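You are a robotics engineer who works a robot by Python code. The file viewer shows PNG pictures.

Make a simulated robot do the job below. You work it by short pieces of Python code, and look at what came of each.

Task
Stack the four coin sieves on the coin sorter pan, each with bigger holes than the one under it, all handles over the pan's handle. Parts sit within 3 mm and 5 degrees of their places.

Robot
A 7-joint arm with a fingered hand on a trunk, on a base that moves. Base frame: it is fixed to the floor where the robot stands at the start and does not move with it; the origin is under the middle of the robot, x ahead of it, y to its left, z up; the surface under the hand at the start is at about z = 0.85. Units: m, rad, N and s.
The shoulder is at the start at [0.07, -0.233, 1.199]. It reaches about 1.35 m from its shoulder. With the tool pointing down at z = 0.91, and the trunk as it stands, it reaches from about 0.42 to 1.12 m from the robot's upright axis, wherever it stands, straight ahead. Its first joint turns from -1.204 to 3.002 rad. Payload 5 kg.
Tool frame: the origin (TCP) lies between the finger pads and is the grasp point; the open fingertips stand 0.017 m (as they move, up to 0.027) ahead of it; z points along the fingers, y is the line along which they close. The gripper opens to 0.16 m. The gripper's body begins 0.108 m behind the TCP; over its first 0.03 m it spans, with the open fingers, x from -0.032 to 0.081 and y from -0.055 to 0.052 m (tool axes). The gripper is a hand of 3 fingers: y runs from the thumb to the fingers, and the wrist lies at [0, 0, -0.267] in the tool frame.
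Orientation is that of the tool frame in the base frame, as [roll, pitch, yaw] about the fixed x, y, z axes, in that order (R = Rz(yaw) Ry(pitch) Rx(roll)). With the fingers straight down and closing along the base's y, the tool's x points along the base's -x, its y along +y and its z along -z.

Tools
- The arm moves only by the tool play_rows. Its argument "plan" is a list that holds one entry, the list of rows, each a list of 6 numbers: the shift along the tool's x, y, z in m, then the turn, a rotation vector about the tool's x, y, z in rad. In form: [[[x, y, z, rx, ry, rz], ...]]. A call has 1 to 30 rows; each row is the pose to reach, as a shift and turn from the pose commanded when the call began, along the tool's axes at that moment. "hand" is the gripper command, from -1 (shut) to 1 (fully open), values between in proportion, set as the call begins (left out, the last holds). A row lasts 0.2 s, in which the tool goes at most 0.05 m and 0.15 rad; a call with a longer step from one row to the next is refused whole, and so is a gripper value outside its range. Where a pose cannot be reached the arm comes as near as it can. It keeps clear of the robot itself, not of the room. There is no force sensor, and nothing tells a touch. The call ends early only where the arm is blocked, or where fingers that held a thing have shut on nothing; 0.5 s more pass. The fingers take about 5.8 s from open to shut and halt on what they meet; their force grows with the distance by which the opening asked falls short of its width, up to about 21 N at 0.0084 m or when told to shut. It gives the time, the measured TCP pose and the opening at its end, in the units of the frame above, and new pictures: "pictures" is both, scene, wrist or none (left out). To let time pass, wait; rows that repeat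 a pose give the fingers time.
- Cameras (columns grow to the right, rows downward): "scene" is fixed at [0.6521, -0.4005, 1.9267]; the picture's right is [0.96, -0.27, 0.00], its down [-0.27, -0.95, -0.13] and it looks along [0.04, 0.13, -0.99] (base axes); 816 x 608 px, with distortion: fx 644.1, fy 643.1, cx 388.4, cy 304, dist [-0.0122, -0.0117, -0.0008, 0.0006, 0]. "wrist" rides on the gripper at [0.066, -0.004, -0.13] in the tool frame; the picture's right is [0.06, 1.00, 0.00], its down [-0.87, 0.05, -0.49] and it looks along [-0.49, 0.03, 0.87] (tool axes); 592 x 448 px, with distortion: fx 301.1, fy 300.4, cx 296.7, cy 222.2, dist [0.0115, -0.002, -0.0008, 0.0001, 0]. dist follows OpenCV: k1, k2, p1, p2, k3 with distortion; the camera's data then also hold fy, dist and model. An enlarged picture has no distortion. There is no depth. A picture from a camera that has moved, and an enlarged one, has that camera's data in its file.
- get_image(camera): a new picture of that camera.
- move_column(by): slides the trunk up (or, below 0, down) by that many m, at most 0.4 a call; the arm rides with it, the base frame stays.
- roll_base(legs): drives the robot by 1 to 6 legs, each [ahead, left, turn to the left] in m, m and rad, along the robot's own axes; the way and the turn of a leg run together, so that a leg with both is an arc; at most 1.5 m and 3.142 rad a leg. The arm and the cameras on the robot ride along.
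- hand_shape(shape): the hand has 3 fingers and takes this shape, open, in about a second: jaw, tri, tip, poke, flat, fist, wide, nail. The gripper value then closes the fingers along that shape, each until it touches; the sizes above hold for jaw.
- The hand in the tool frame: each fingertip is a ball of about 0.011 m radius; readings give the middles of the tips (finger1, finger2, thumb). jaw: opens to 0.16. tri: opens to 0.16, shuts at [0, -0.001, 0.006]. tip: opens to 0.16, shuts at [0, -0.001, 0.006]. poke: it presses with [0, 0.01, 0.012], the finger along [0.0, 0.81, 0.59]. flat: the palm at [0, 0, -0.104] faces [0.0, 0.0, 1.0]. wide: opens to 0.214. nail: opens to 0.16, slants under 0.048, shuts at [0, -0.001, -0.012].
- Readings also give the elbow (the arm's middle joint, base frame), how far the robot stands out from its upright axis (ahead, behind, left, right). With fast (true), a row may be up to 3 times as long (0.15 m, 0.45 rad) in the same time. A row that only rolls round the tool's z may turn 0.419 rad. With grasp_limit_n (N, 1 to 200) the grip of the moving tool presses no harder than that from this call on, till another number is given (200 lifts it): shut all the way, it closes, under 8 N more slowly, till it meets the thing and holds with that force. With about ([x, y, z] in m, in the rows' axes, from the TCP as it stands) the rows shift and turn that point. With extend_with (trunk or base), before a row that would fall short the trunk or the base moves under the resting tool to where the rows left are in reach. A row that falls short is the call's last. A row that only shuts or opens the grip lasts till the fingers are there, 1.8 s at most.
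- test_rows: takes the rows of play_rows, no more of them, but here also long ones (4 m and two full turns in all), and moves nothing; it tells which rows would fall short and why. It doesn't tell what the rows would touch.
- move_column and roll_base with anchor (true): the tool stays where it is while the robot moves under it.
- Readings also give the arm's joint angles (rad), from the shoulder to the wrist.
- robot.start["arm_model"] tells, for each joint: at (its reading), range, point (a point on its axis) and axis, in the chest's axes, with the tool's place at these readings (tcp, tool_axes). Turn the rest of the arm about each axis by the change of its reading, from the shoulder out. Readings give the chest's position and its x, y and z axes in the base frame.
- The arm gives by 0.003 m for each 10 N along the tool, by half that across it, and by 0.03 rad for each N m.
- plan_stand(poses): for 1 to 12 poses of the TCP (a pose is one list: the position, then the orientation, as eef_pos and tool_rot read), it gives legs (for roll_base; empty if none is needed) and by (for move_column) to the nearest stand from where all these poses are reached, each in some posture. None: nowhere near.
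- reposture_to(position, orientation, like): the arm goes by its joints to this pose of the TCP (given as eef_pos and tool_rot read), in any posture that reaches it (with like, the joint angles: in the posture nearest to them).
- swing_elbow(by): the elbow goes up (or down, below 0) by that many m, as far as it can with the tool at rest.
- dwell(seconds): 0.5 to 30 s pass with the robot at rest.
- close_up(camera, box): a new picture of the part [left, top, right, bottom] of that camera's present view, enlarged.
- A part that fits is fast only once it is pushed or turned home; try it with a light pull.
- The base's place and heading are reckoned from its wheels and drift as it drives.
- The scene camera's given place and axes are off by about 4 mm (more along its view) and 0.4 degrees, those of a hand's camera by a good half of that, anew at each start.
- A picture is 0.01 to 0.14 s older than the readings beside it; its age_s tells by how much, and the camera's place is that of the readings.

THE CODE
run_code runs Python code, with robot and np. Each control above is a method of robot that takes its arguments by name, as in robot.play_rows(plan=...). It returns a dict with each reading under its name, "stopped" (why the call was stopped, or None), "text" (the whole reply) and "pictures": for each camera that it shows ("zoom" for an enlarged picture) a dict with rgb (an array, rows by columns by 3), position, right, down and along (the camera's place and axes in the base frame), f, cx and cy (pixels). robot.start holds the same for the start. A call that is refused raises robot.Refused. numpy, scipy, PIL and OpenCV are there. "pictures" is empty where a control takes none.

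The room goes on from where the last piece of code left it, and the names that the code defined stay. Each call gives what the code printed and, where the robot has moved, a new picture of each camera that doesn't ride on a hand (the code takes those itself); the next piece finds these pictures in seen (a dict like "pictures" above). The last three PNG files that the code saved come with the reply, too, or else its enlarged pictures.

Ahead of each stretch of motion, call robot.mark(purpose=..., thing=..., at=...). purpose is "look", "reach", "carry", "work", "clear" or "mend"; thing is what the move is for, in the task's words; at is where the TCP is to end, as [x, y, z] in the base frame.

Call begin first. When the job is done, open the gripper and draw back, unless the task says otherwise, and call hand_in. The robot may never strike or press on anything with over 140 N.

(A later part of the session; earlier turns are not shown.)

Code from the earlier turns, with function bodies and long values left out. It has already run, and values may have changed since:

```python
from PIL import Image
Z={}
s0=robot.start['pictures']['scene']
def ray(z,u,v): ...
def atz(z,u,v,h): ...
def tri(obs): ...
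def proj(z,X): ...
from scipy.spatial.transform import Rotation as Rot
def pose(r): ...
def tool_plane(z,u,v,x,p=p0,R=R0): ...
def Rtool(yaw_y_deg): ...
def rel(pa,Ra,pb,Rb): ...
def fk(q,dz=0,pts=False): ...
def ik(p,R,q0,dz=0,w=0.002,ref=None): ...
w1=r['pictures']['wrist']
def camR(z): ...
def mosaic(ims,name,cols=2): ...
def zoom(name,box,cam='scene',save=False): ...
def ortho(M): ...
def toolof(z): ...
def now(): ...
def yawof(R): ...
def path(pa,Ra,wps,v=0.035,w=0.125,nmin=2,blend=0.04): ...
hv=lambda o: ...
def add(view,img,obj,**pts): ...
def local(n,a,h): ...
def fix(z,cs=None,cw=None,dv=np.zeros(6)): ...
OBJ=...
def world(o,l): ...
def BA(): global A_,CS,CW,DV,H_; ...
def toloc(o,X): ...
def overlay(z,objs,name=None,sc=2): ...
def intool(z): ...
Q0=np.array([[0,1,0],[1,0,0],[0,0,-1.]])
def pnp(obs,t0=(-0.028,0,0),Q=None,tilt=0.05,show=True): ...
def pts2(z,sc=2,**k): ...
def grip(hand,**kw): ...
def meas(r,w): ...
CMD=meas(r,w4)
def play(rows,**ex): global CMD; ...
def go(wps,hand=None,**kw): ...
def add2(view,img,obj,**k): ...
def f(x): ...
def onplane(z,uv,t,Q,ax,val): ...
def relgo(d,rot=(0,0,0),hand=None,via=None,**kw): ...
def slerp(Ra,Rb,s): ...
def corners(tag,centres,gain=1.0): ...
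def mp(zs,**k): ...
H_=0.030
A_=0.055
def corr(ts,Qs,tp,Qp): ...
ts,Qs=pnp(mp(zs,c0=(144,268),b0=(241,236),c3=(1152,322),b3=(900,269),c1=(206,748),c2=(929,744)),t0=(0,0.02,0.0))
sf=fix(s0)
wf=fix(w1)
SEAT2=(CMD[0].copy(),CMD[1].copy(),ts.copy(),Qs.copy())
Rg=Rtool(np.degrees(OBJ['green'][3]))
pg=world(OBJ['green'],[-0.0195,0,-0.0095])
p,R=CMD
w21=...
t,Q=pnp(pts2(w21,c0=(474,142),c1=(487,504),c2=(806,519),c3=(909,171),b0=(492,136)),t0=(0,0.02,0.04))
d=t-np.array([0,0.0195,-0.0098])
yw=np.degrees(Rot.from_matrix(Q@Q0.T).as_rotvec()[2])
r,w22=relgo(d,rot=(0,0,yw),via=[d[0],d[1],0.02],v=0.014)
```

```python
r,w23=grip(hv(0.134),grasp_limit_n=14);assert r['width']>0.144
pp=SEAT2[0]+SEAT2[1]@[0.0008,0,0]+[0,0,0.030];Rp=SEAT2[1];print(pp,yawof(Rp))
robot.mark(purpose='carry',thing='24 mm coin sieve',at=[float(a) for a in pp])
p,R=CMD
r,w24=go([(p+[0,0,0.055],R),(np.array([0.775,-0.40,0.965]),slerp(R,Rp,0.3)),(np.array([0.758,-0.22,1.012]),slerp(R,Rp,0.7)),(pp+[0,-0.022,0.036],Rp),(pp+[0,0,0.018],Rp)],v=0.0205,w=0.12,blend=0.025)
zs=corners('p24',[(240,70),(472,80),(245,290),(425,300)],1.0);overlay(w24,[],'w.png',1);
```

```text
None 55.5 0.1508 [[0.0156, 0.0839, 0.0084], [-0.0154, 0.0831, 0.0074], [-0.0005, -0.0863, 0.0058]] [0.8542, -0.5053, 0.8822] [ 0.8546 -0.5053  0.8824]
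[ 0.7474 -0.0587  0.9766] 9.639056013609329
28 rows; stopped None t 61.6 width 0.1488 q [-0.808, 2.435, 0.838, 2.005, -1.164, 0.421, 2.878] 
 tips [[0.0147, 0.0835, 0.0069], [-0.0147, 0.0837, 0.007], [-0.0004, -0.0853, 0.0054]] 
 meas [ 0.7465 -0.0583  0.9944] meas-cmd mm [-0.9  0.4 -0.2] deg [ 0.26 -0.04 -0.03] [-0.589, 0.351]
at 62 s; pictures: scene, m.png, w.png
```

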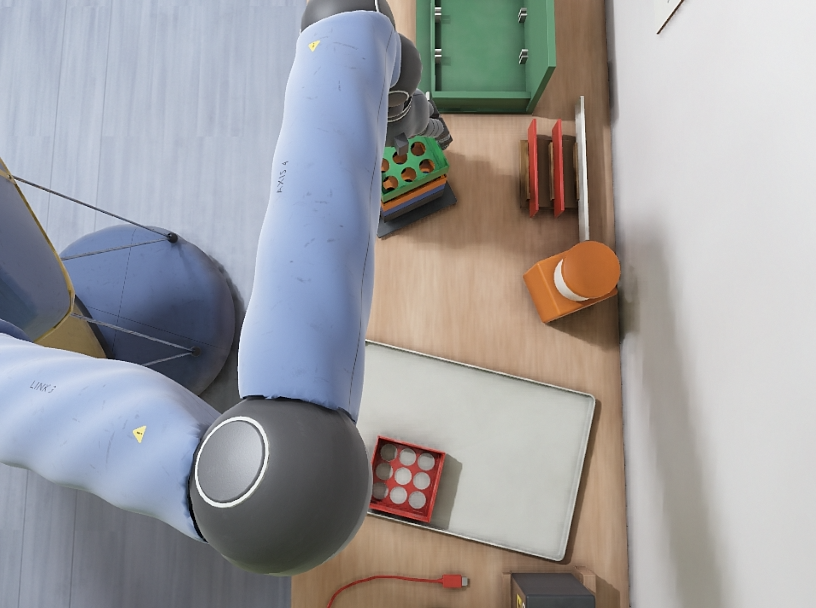

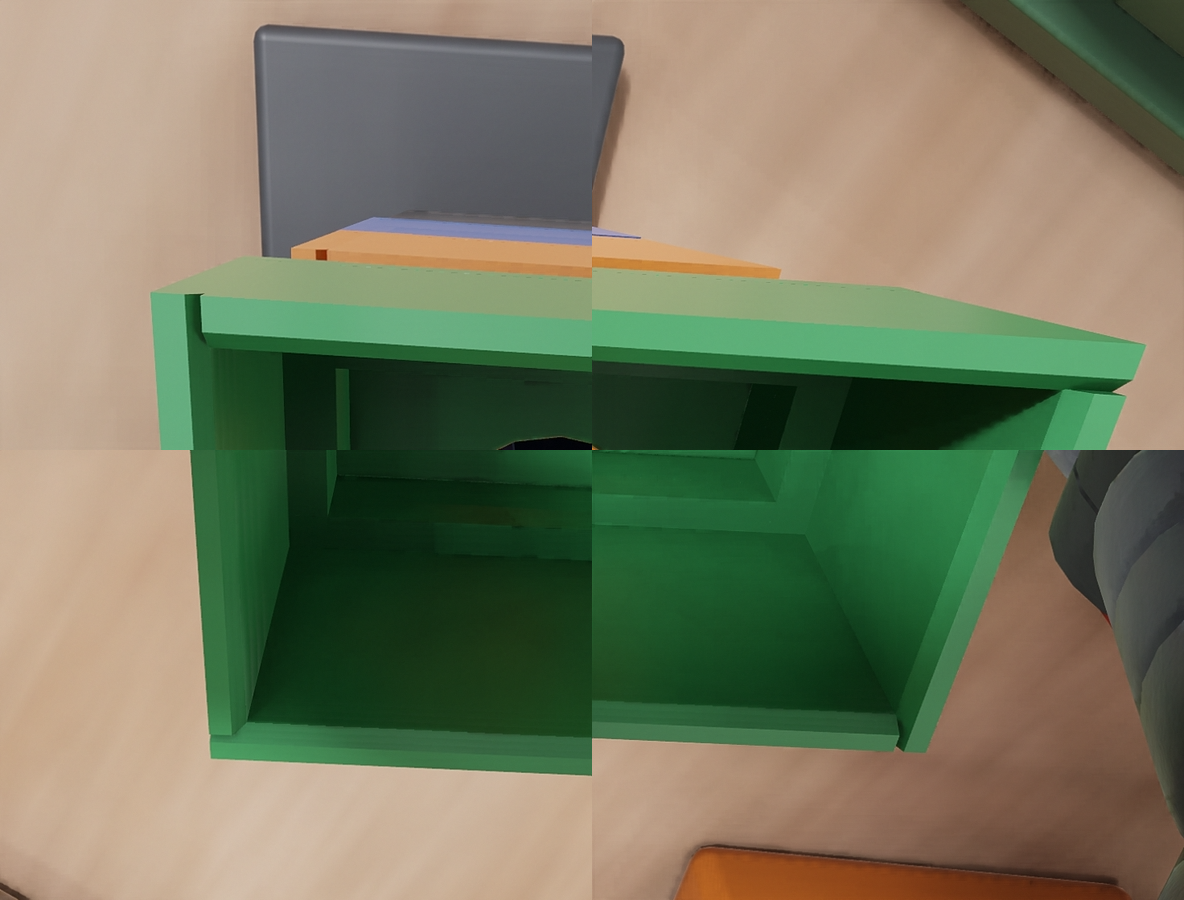

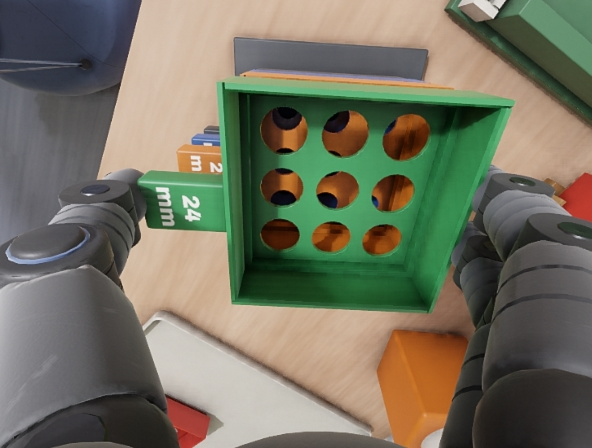

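```python
ts,Qs=pnp(mp(zs,c0=(151,292),b0=(246,256),c3=(1146,344),b3=(896,287),c1=(212,757),c2=(925,753)),t0=(0,0.02,0.0))
tp,Qp=pnp(mp(zs,c0=(291,248),b0=(339,230),b3=(640,238),c3=(782,269)),t0=(0,0.02,0.04),tilt=0.003)
d,dy=corr(ts,Qs,tp,Qp);assert np.hypot(*d[:2])<0.003 and 0.014<d[2]<0.021
r,w25=relgo(d+[0,0,0.001],rot=(0,0,dy),via=[d[0],d[1],0.004],v=0.005)
zs=corners('p25',[(240,70),(472,80),(245,290),(425,300)],1.0)
zoom('s25',[370,130,506,231],save=True);
```

```text
t mm [-0.24 20.54 -9.71] rot deg [-0.18  0.18 -0.19] res [ 0.5 -0.1 -0.5  0.1 -1.9 -0.   2.7  0.2 -0.9  0.8  0.4 -1. ]
t mm [-0.76 20.86 39.51] rot deg [ 0.36 -0.16 -0.17] res [-0.2  0.5 -0.1 -0.5  2.7  0.2 -2.  -0.2]
shift to seat mm [-0.6   0.22 19.22] yaw 0.02
7 rows; stopped None t 63.4 width 0.1489 q [-0.831, 2.433, 0.827, 2.011, -1.143, 0.394, 2.883] 
 tips [[0.0147, 0.0835, 0.0069], [-0.0147, 0.0837, 0.007], [-0.0004, -0.0853, 0.0054]] 
 meas [ 0.7464 -0.0594  0.976 ] meas-cmd mm [-1.  -0.3  1.7] deg [0.21 0.03 0.02] [-0.589, 0.351]
at 63 s; pictures: scene, m.png, s25.png
```

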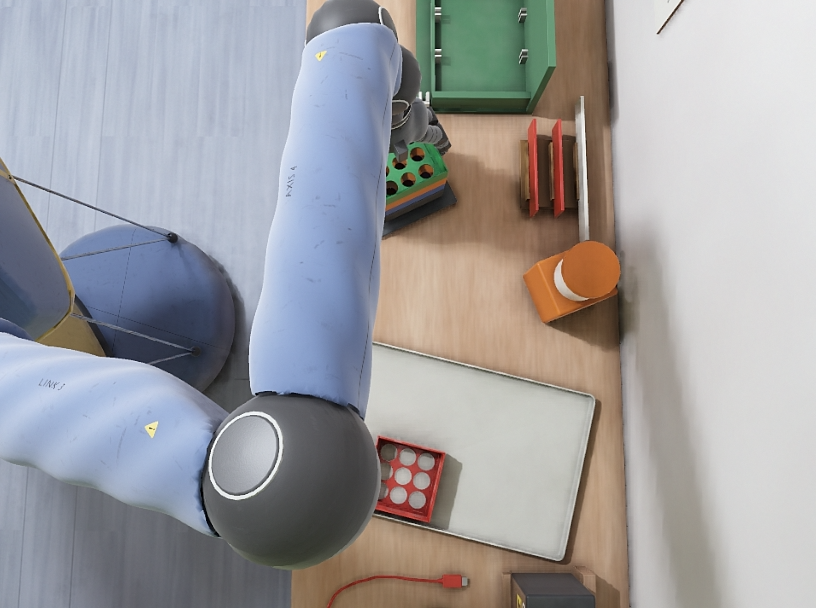

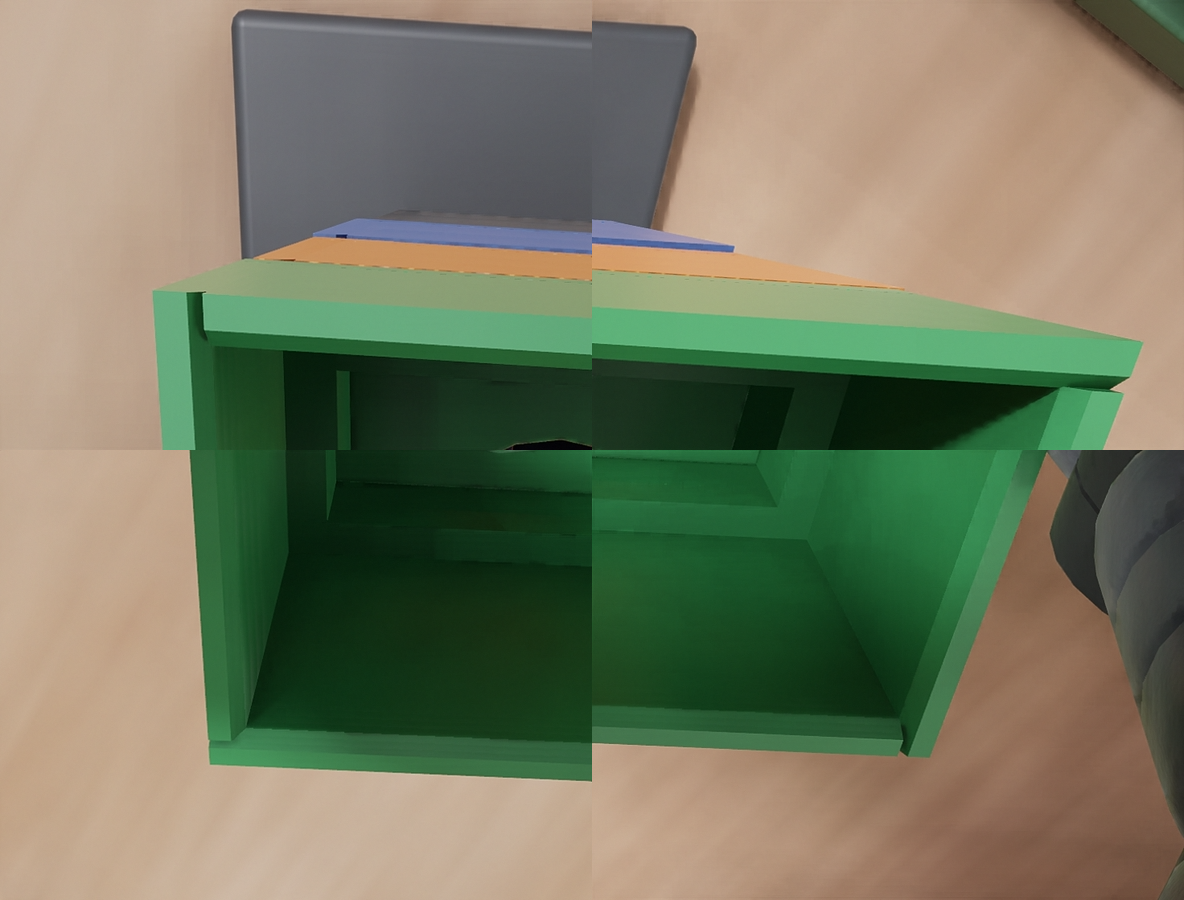

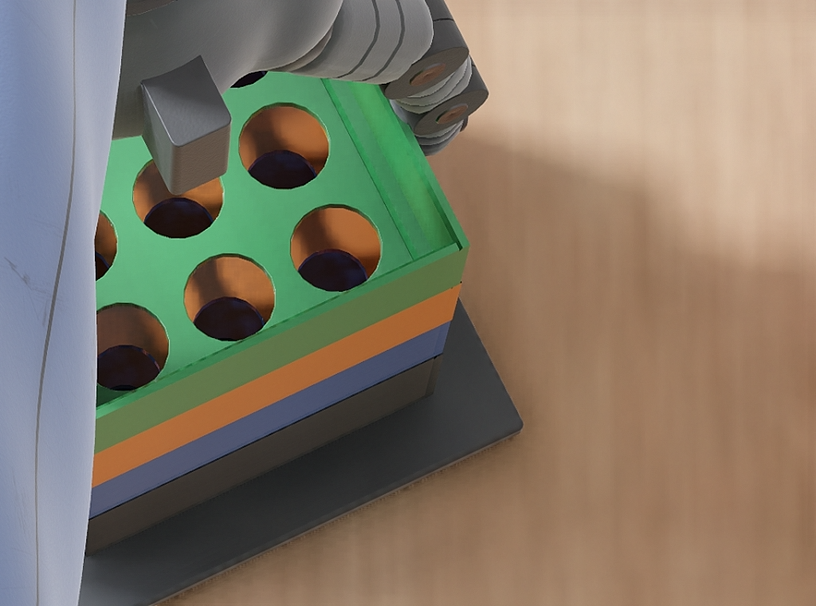

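```python
SEAT3=(CMD[0].copy(),CMD[1].copy(),ts.copy(),Qs.copy())
robot.mark(purpose='clear',thing='24 mm coin sieve',at=[float(a) for a in CMD[0]+[0,0,0.05]])
r,w=grip(1);assert r['width']>0.157
Rg=Rtool(np.degrees(OBJ['red'][3]));pg=world(OBJ['red'],[-0.0195,0,-0.0095])
robot.mark(purpose='reach',thing='28 mm coin sieve',at=[float(a) for a in pg])
p,R=CMD
r,w26=go([(p+[0,0,0.07],R),(pg+[0,0,0.10],Rg),(pg+[0,0,0.048],Rg)],v=0.034,w=0.14)
overlay(w26,[],'w.png');zoom('s26',[320,105,480,240],save=True);
```

```text
None 64.6 0.1598 [[0.0148, 0.0895, 0.007], [-0.0143, 0.0898, 0.0065], [-0.0001, -0.0923, 0.0052]] [0.7466, -0.058, 0.9762] [ 0.7462 -0.0599  0.9752]
19 rows; stopped None t 68.9 width 0.1598 q [0.264, 2.058, -0.49, 2.133, -1.157, 0.288, 2.827] 
 tips [[0.0157, 0.0899, 0.0072], [-0.0143, 0.0898, 0.0065], [-0.0001, -0.0923, 0.0052]] 
 meas [ 0.6189 -0.5239  0.9318] meas-cmd mm [-1.   0.1  1.7] deg [-0.16 -0.    0.19] [-0.589, 0.351]
at 69 s; pictures: scene, w.png, s26.png
```

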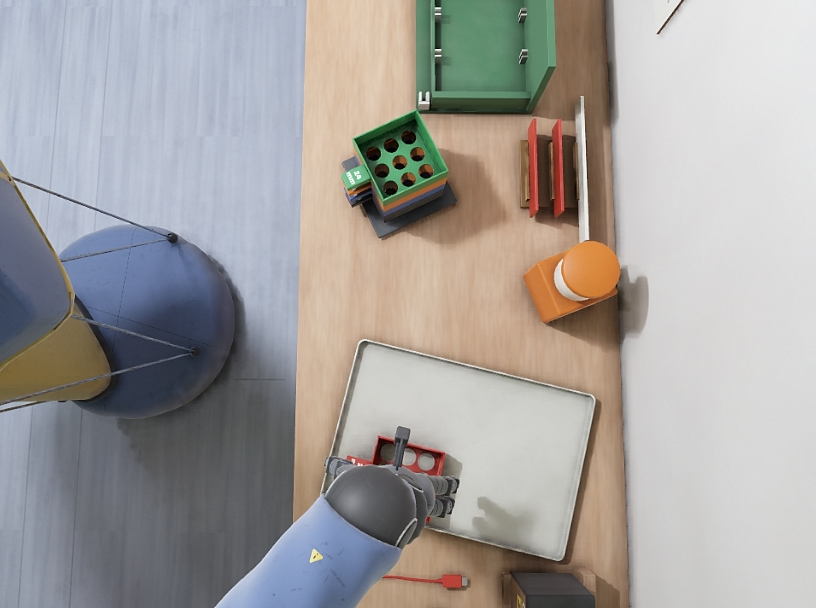

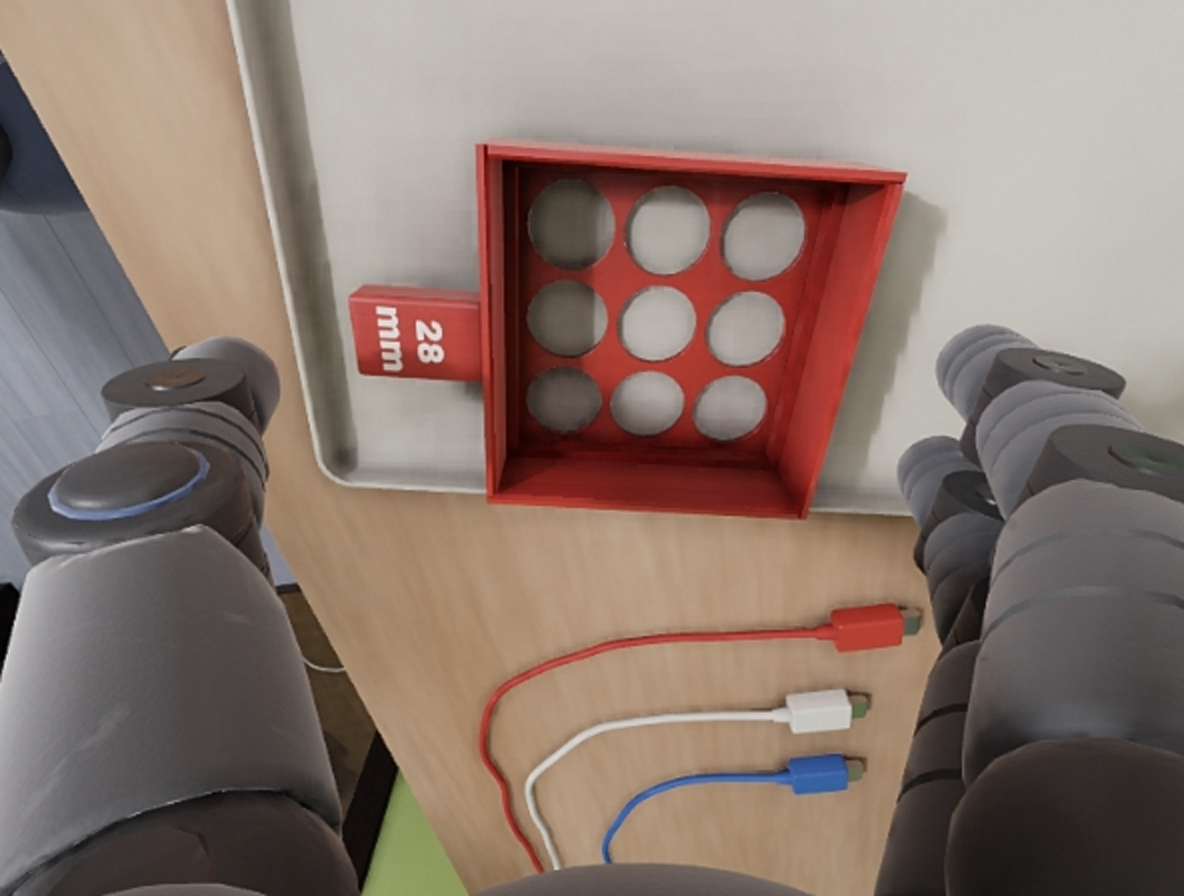

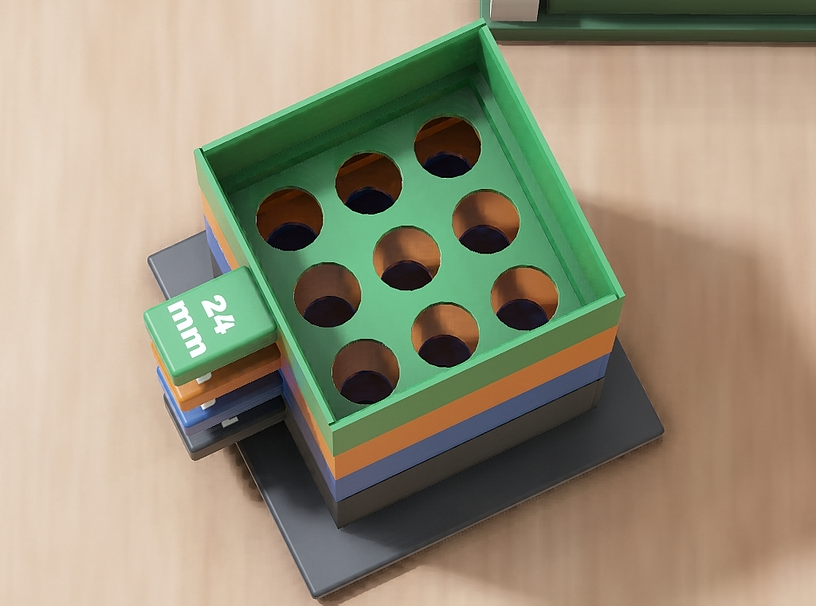

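```python
t,Q=pnp(pts2(w26,c0=(476,145),c1=(488,503),c2=(806,519),c3=(907,174),b0=(494,139)),t0=(0,0.02,0.04))
d=t-np.array([0,0.0195,-0.0098]);yw=np.degrees(Rot.from_matrix(Q@Q0.T).as_rotvec()[2])
r,w27=relgo(d,rot=(0,0,yw),via=[d[0],d[1],0.02],v=0.014)
overlay(w27,[],'w.png');
```

```text
t mm [ 0.01 19.83 39.81] rot deg [-0.15  0.15 -0.05] res [ 0.2  0.1  0.  -0.  -0.1  0.1  0.  -0.2 -0.1 -0. ]
6 rows; stopped None t 70.5 width 0.1598 q [0.243, 2.0, -0.538, 2.131, -1.126, 0.204, 2.827] 
 tips [[0.0157, 0.0899, 0.0072], [-0.0143, 0.0898, 0.0065], [-0.0001, -0.0923, 0.0052]] 
 meas [ 0.6194 -0.5242  0.8812] meas-cmd mm [-0.4 -0.1  0.2] deg [-0.12  0.03  0.1 ] [-0.589, 0.351]
at 70 s; pictures: scene, w.png
```

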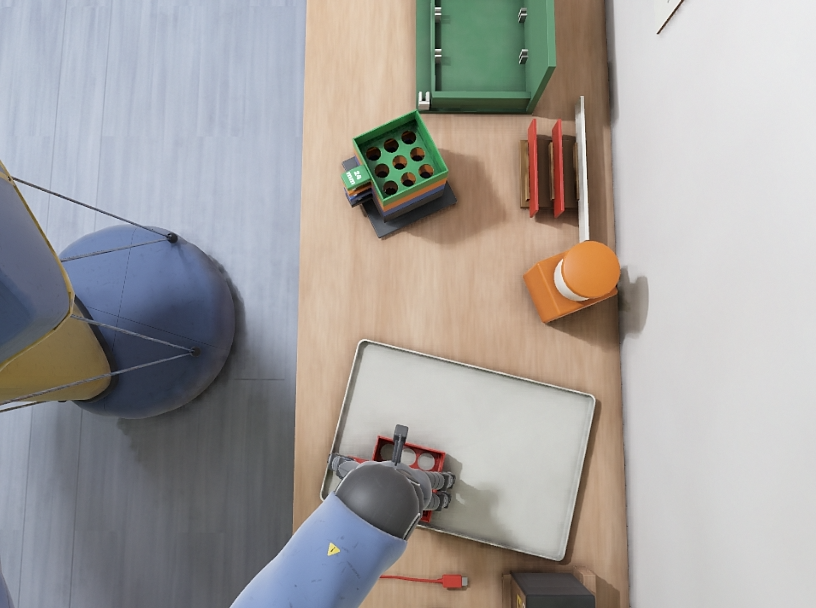

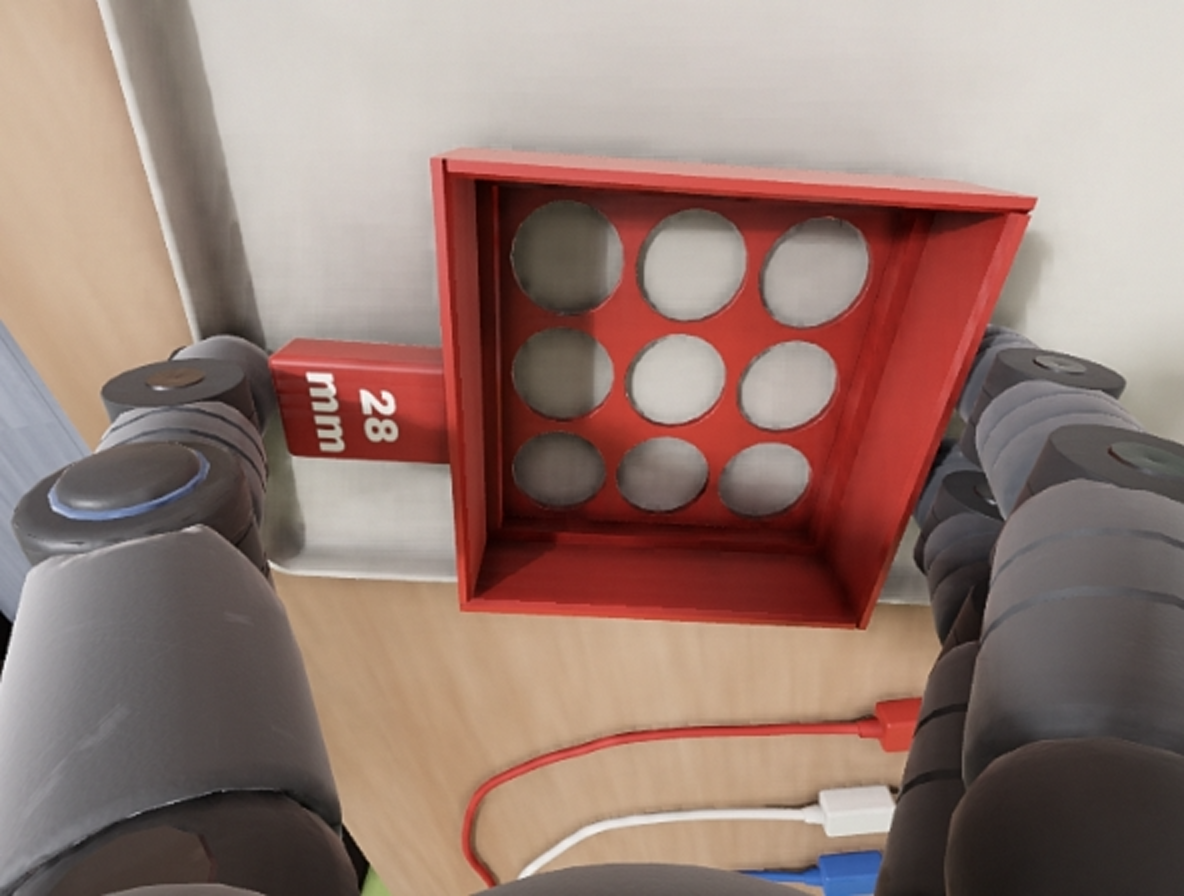

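```python
t,Q=pnp(pts2(w27,c0=(430,158),c1=(461,610),c2=(867,630),c3=(1038,198),b0=(459,148)),t0=(0,0.02,0.0))
r,w28=grip(hv(0.134),grasp_limit_n=14)
overlay(w28,[],'w.png');
```

```text
t mm [  0.67  20.24 -11.46] rot deg [-0.11  0.23 -0.14] res [-0.6  0.4 -0.3  0.6 -0.5 -0.3  0.1 -0.4  1.2 -0.2]
None 71.6 0.1493 [[0.0148, 0.0829, 0.0069], [-0.0147, 0.0829, 0.0073], [-0.0003, -0.0841, 0.0064]] [0.6189, -0.5242, 0.8803] [ 0.62   -0.5247  0.8829]
at 72 s; pictures: scene, w.png
```

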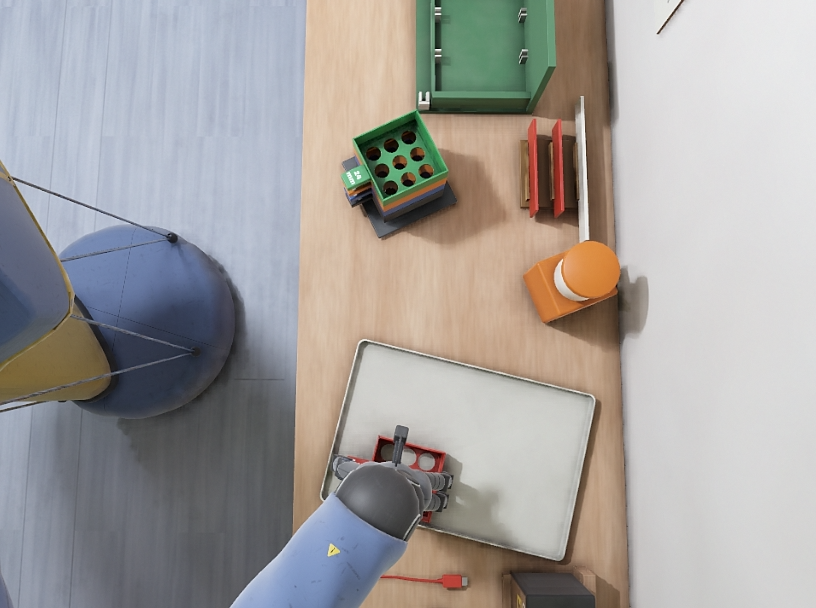

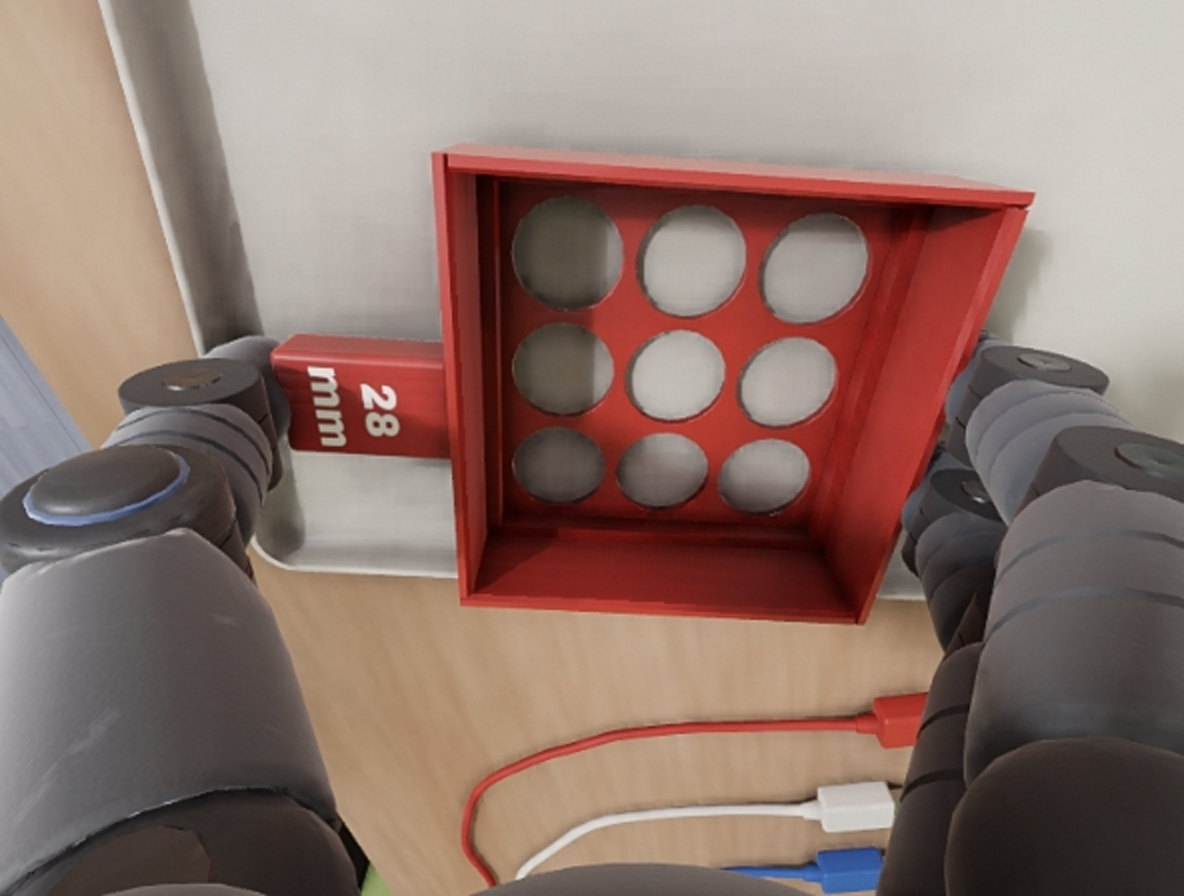

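```python
t,Q=pnp(pts2(w28,c0=(431,152),c1=(462,605),c2=(866,625),c3=(1036,193),b0=(460,143)),t0=(0,0.02,0.0))
Rp=SEAT3[1];pp=SEAT3[0]+Rp@(SEAT3[2]-t)+[0,0,0.031];print(pp,yawof(Rp))
robot.mark(purpose='carry',thing='28 mm coin sieve',at=[float(a) for a in pp])
p,R=CMD
r,w29=go([(p+[0,0,0.055],R),(np.array([0.703,-0.22,1.04]),slerp(R,Rp,0.75)),(pp+[-0.005,-0.022,0.036],Rp),(pp+[0,0,0.018],Rp)],v=0.0205,w=0.12,blend=0.025)
zs=corners('p29',[(240,70),(475,80),(245,290),(425,300)],1.0);overlay(w29,[],'w.png',1);
```

```text
t mm [  1.49  20.25 -10.39] rot deg [-0.05  0.23 -0.08] res [-0.4  0.5 -0.6  0.5 -0.6 -0.3  0.2 -0.6  1.2 -0.1]
[ 0.7477 -0.0608  1.0052] 9.61274582703236
29 rows; stopped None t 78.0 width 0.1464 q [-0.761, 2.443, 0.829, 1.99, -1.178, 0.471, 2.866] 
 tips [[0.0148, 0.0829, 0.0069], [-0.0147, 0.0829, 0.0073], [0.0005, -0.0857, 0.0053]] 
 meas [ 0.7485 -0.0601  1.0242] meas-cmd mm [0.7 0.7 1. ] deg [ 0.06  0.06 -0.36] [-0.589, 0.351]
at 78 s; pictures: scene, m.png, w.png
```

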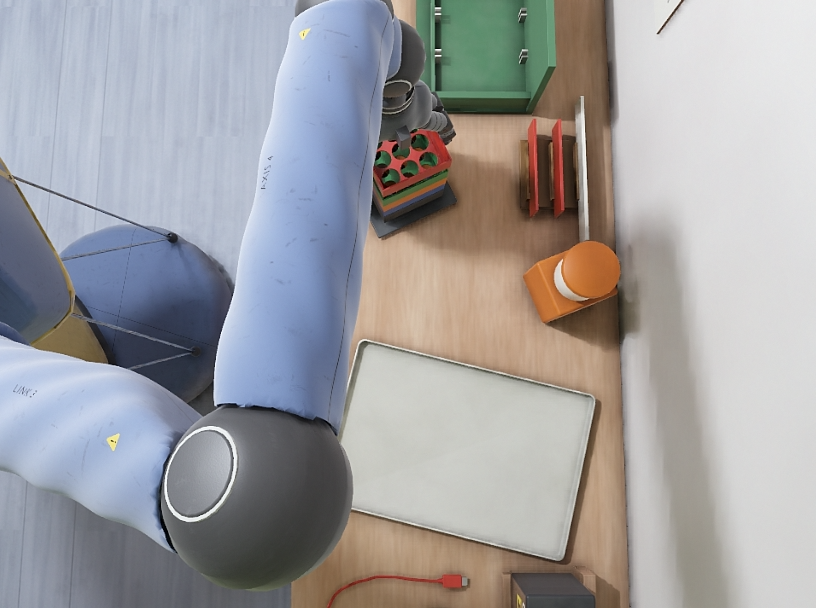

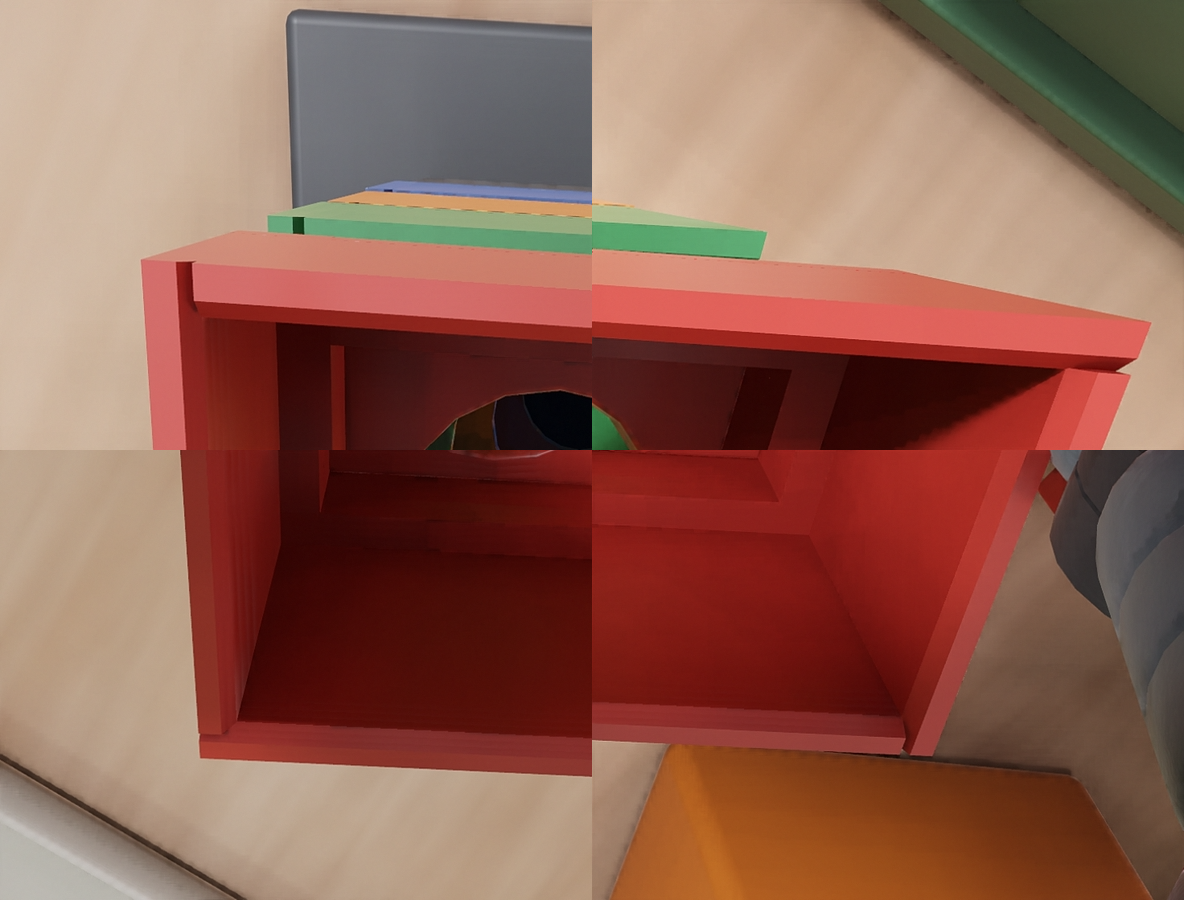

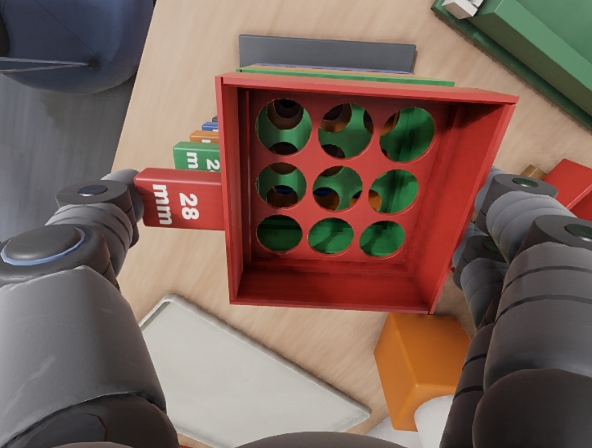

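```python
ts,Qs=pnp(mp(zs,c0=(141,260),b0=(239,231),c3=(1152,322),b3=(898,270),c1=(200,757),c2=(932,756)),t0=(0,0.02,0.0))
tp,Qp=pnp(mp(zs,c0=(268,216),b0=(320,202),b3=(622,205),c3=(768,232)),t0=(0,0.02,0.04),tilt=0.003)
d,dy=corr(ts,Qs,tp,Qp);assert np.hypot(*d[:2])<0.003 and 0.014<d[2]<0.021
r,w30=relgo(d+[0.0003,0,0.001],rot=(0,0,dy),via=[d[0]+0.0003,d[1],0.004],v=0.005)
zs=corners('p30',[(240,70),(475,80),(245,290),(425,300)],1.0)
zoom('s30',[360,115,510,235],save=True);
```

```text
t mm [  1.4   20.21 -11.48] rot deg [-0.25  0.09  0.02] res [-0.2 -0.   0.1 -0.5 -0.2  0.5 -0.3 -0.4  0.4 -0.   0.3  0.3]
t mm [ 1.94 19.65 37.63] rot deg [ 0.42 -0.12 -0.47] res [-0.2  0.4 -0.2 -0.4  3.1  0.6 -2.4 -0.5]
shift to seat mm [ 0.32 -0.68 19.11] yaw -0.48
7 rows; stopped None t 79.7 width 0.1463 q [-0.782, 2.442, 0.819, 2.0, -1.157, 0.443, 2.868] 
 tips [[0.0148, 0.083, 0.0058], [-0.0147, 0.0829, 0.0073], [0.0005, -0.0857, 0.0053]] 
 meas [ 0.7479 -0.0613  1.0056] meas-cmd mm [ 0.8 -1.2  2.2] deg [ 0.1   0.08 -0.13] [-0.589, 0.351]
at 80 s; pictures: scene, m.png, s30.png
```

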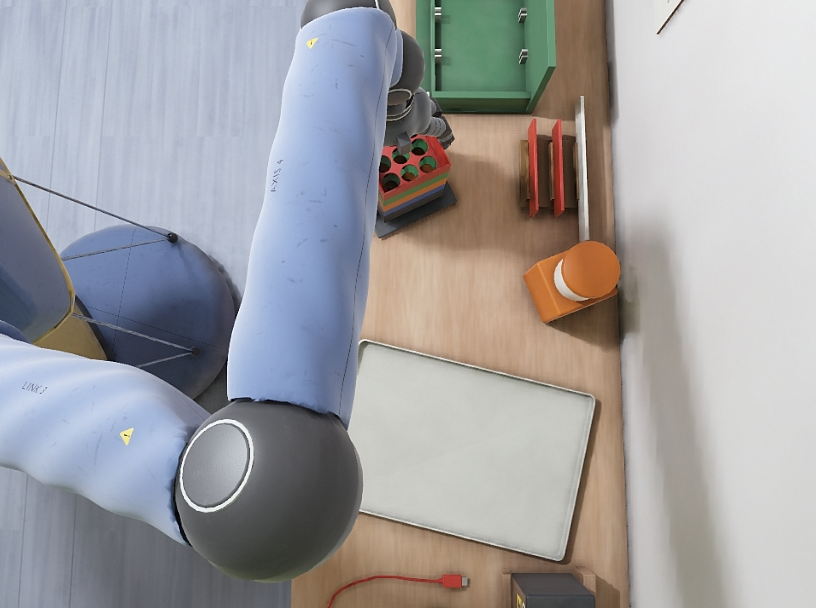

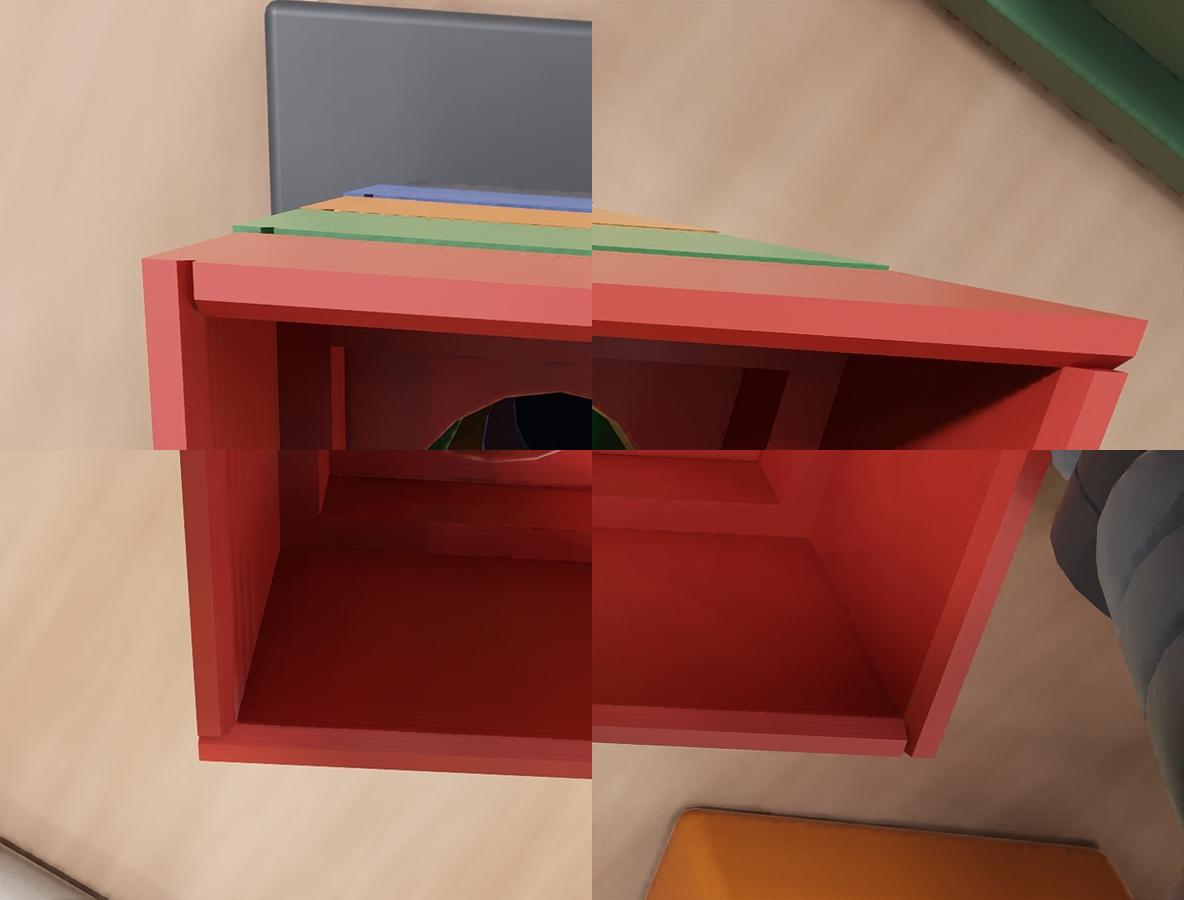

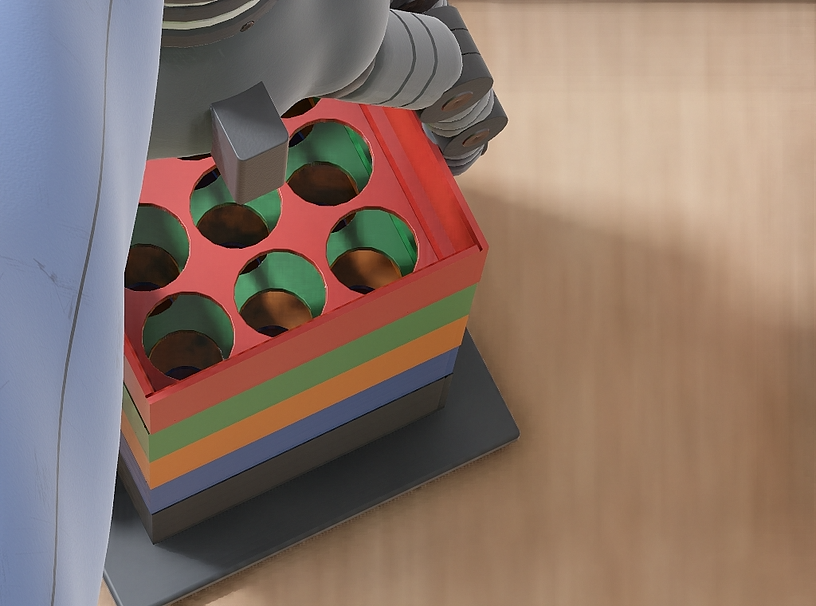

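```python
end=np.array([0.67,-0.19,1.11])
robot.mark(purpose='clear',thing='28 mm coin sieve',at=[float(a) for a in end])
r,w=grip(1);assert r['width']>0.157
p,R=CMD
r,w31=go([(p+[0,0,0.08],R),(end,Rtool(5))],v=0.028)
zoom('s31',[320,98,480,242],save=True);overlay(w31,[],'w.png',1);
```

```text
None 80.8 0.1592 [[0.0146, 0.0901, 0.0053], [-0.0151, 0.0907, 0.0058], [-0.0003, -0.0916, 0.0048]] [0.747, -0.0616, 1.0018] [ 0.7478 -0.0612  1.0041]
10 rows; stopped None t 83.3 width 0.1593 q [-0.393, 2.285, 0.635, 2.162, -1.271, 0.586, 2.829] 
 tips [[0.0146, 0.0901, 0.0053], [-0.0151, 0.0907, 0.0058], [-0.0003, -0.0916, 0.0048]] 
 meas [ 0.6712 -0.1895  1.109 ] meas-cmd mm [ 1.2  0.5 -1. ] deg [-0.15 -0.21 -0.09] [-0.589, 0.351]
at 83 s; pictures: scene, s31.png, w.png
```

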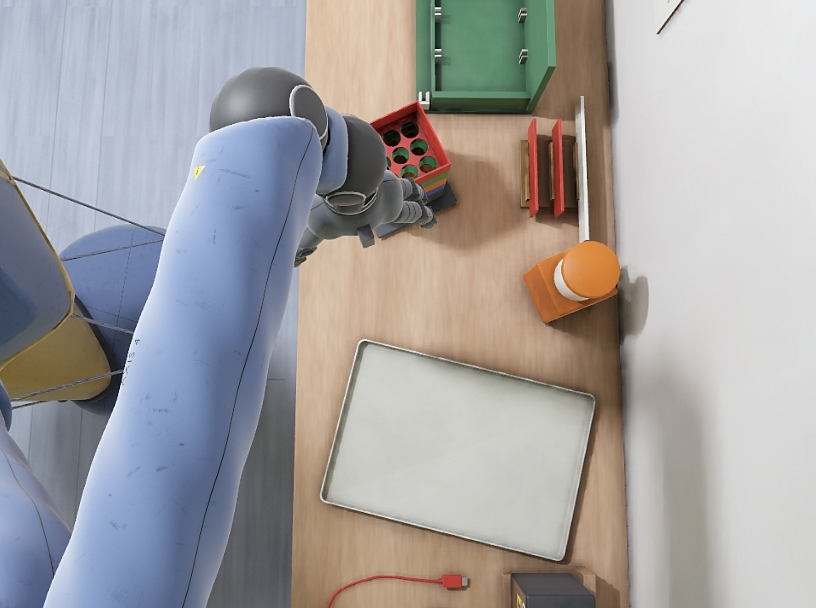

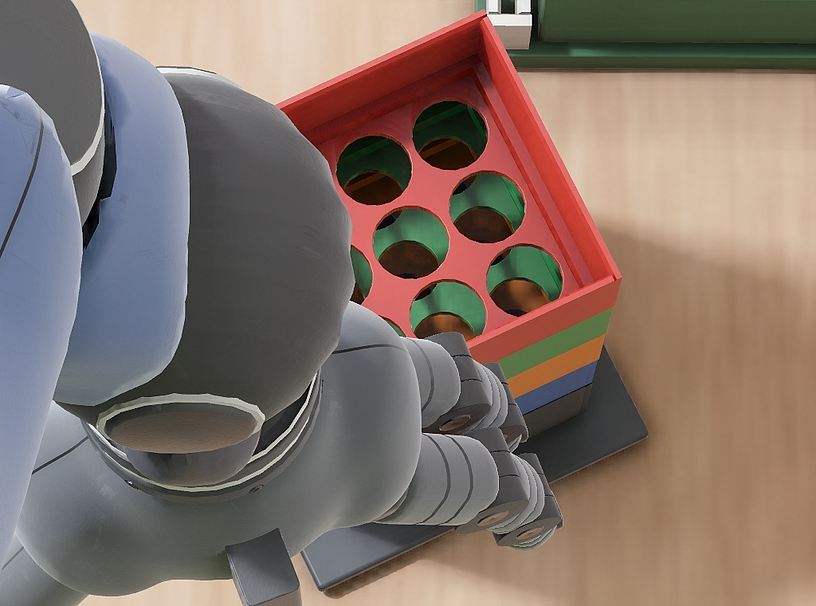

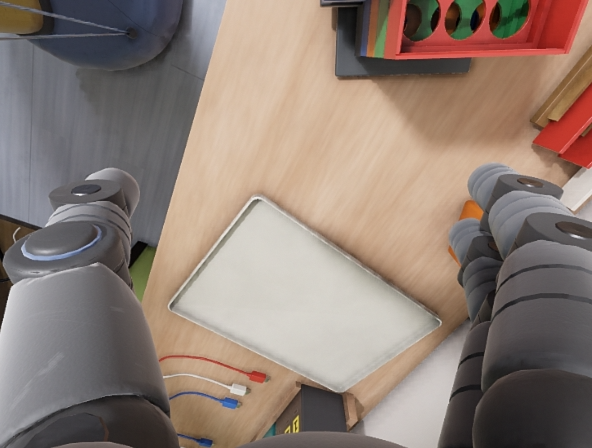

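```python
def chk(img,lvl,**k):
    z=fix(Z[img]);P=np.array([toloc(OBJ['pan'],atz(z,*uv,OBJ['pan'][2]+0.03*lvl))[:2] for uv in k.values()]);L=np.array([local(n,A_,H_)[:2] for n in k])
    a=(P-P.mean(0))@[1,1j];b=(L-L.mean(0))@[1,1j];s=(a*b.conj()).sum()/(abs(b)**2).sum()
    print(img,lvl,'offset mm',np.round((P-L).mean(0)*1e3,1),'yaw',round(np.degrees(np.angle(s)),2),'scale',round(abs(s),4))
chk('pan6',0,c0=(186,205),c1=(355,553),c2=(713,386),c3=(541,45))
chk('s15',1,c0=(177,195),c1=(352,550),c2=(720,378),c3=(541,28))
chk('s21',2,c0=(173,181),c1=(352,547),c2=(732,371),c3=(547,11))
chk('s26',3,c0=(194,150),c1=(331,431),c2=(624,295),c3=(483,18))
chk('s31',4,c2=(622,279),c3=(485,10))
zoom('wf',[310,0,450,100],'wrist',True);
import cv2
s1=robot.get_image(camera='scene')['pictures']['scene'];Image.fromarray(cv2.absdiff(s1['rgb'],s0['rgb'])).save('d.png')
```

```text
pan6 0 offset mm [-0. -0.] yaw -0.09 scale 1.0011
s15 1 offset mm [-0.5  0.9] yaw 0.18 scale 1.0016
s21 2 offset mm [0.  0.9] yaw 0.06 scale 1.0019
s26 3 offset mm [-1.   0.5] yaw 0.03 scale 1.0012
s31 4 offset mm [ 0.  -0.3] yaw -0.03 scale 1.0059
at 83 s; pictures: wf.png, d.png
```

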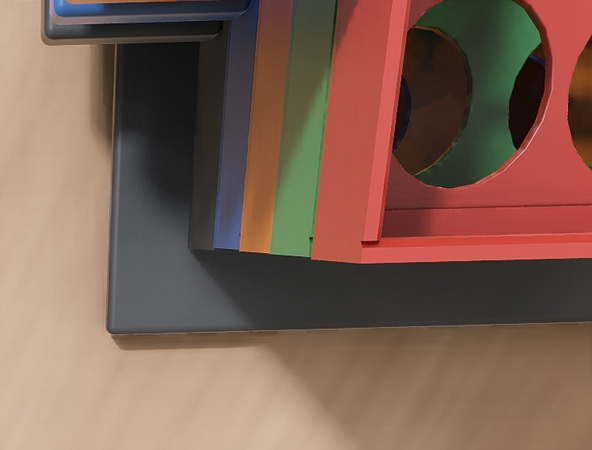

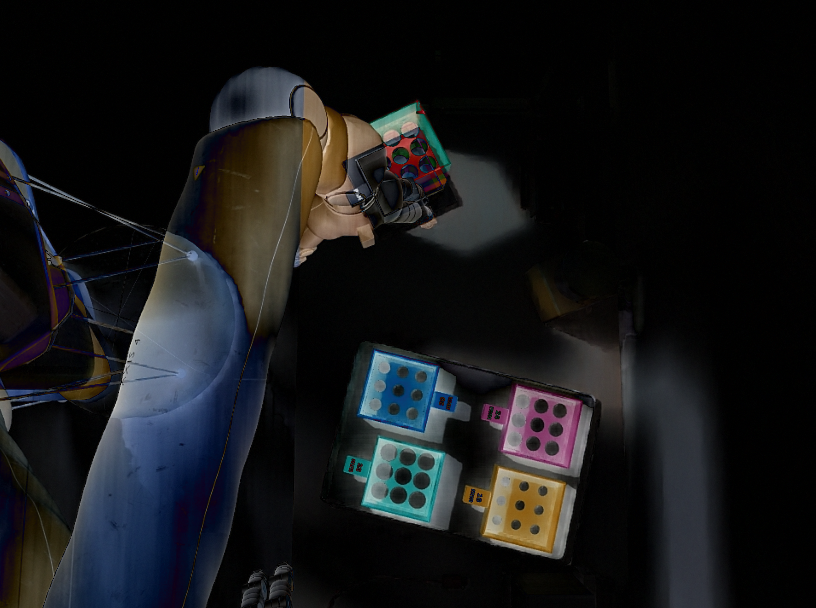

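Request:
hand_in()

```text
Handed in.
```

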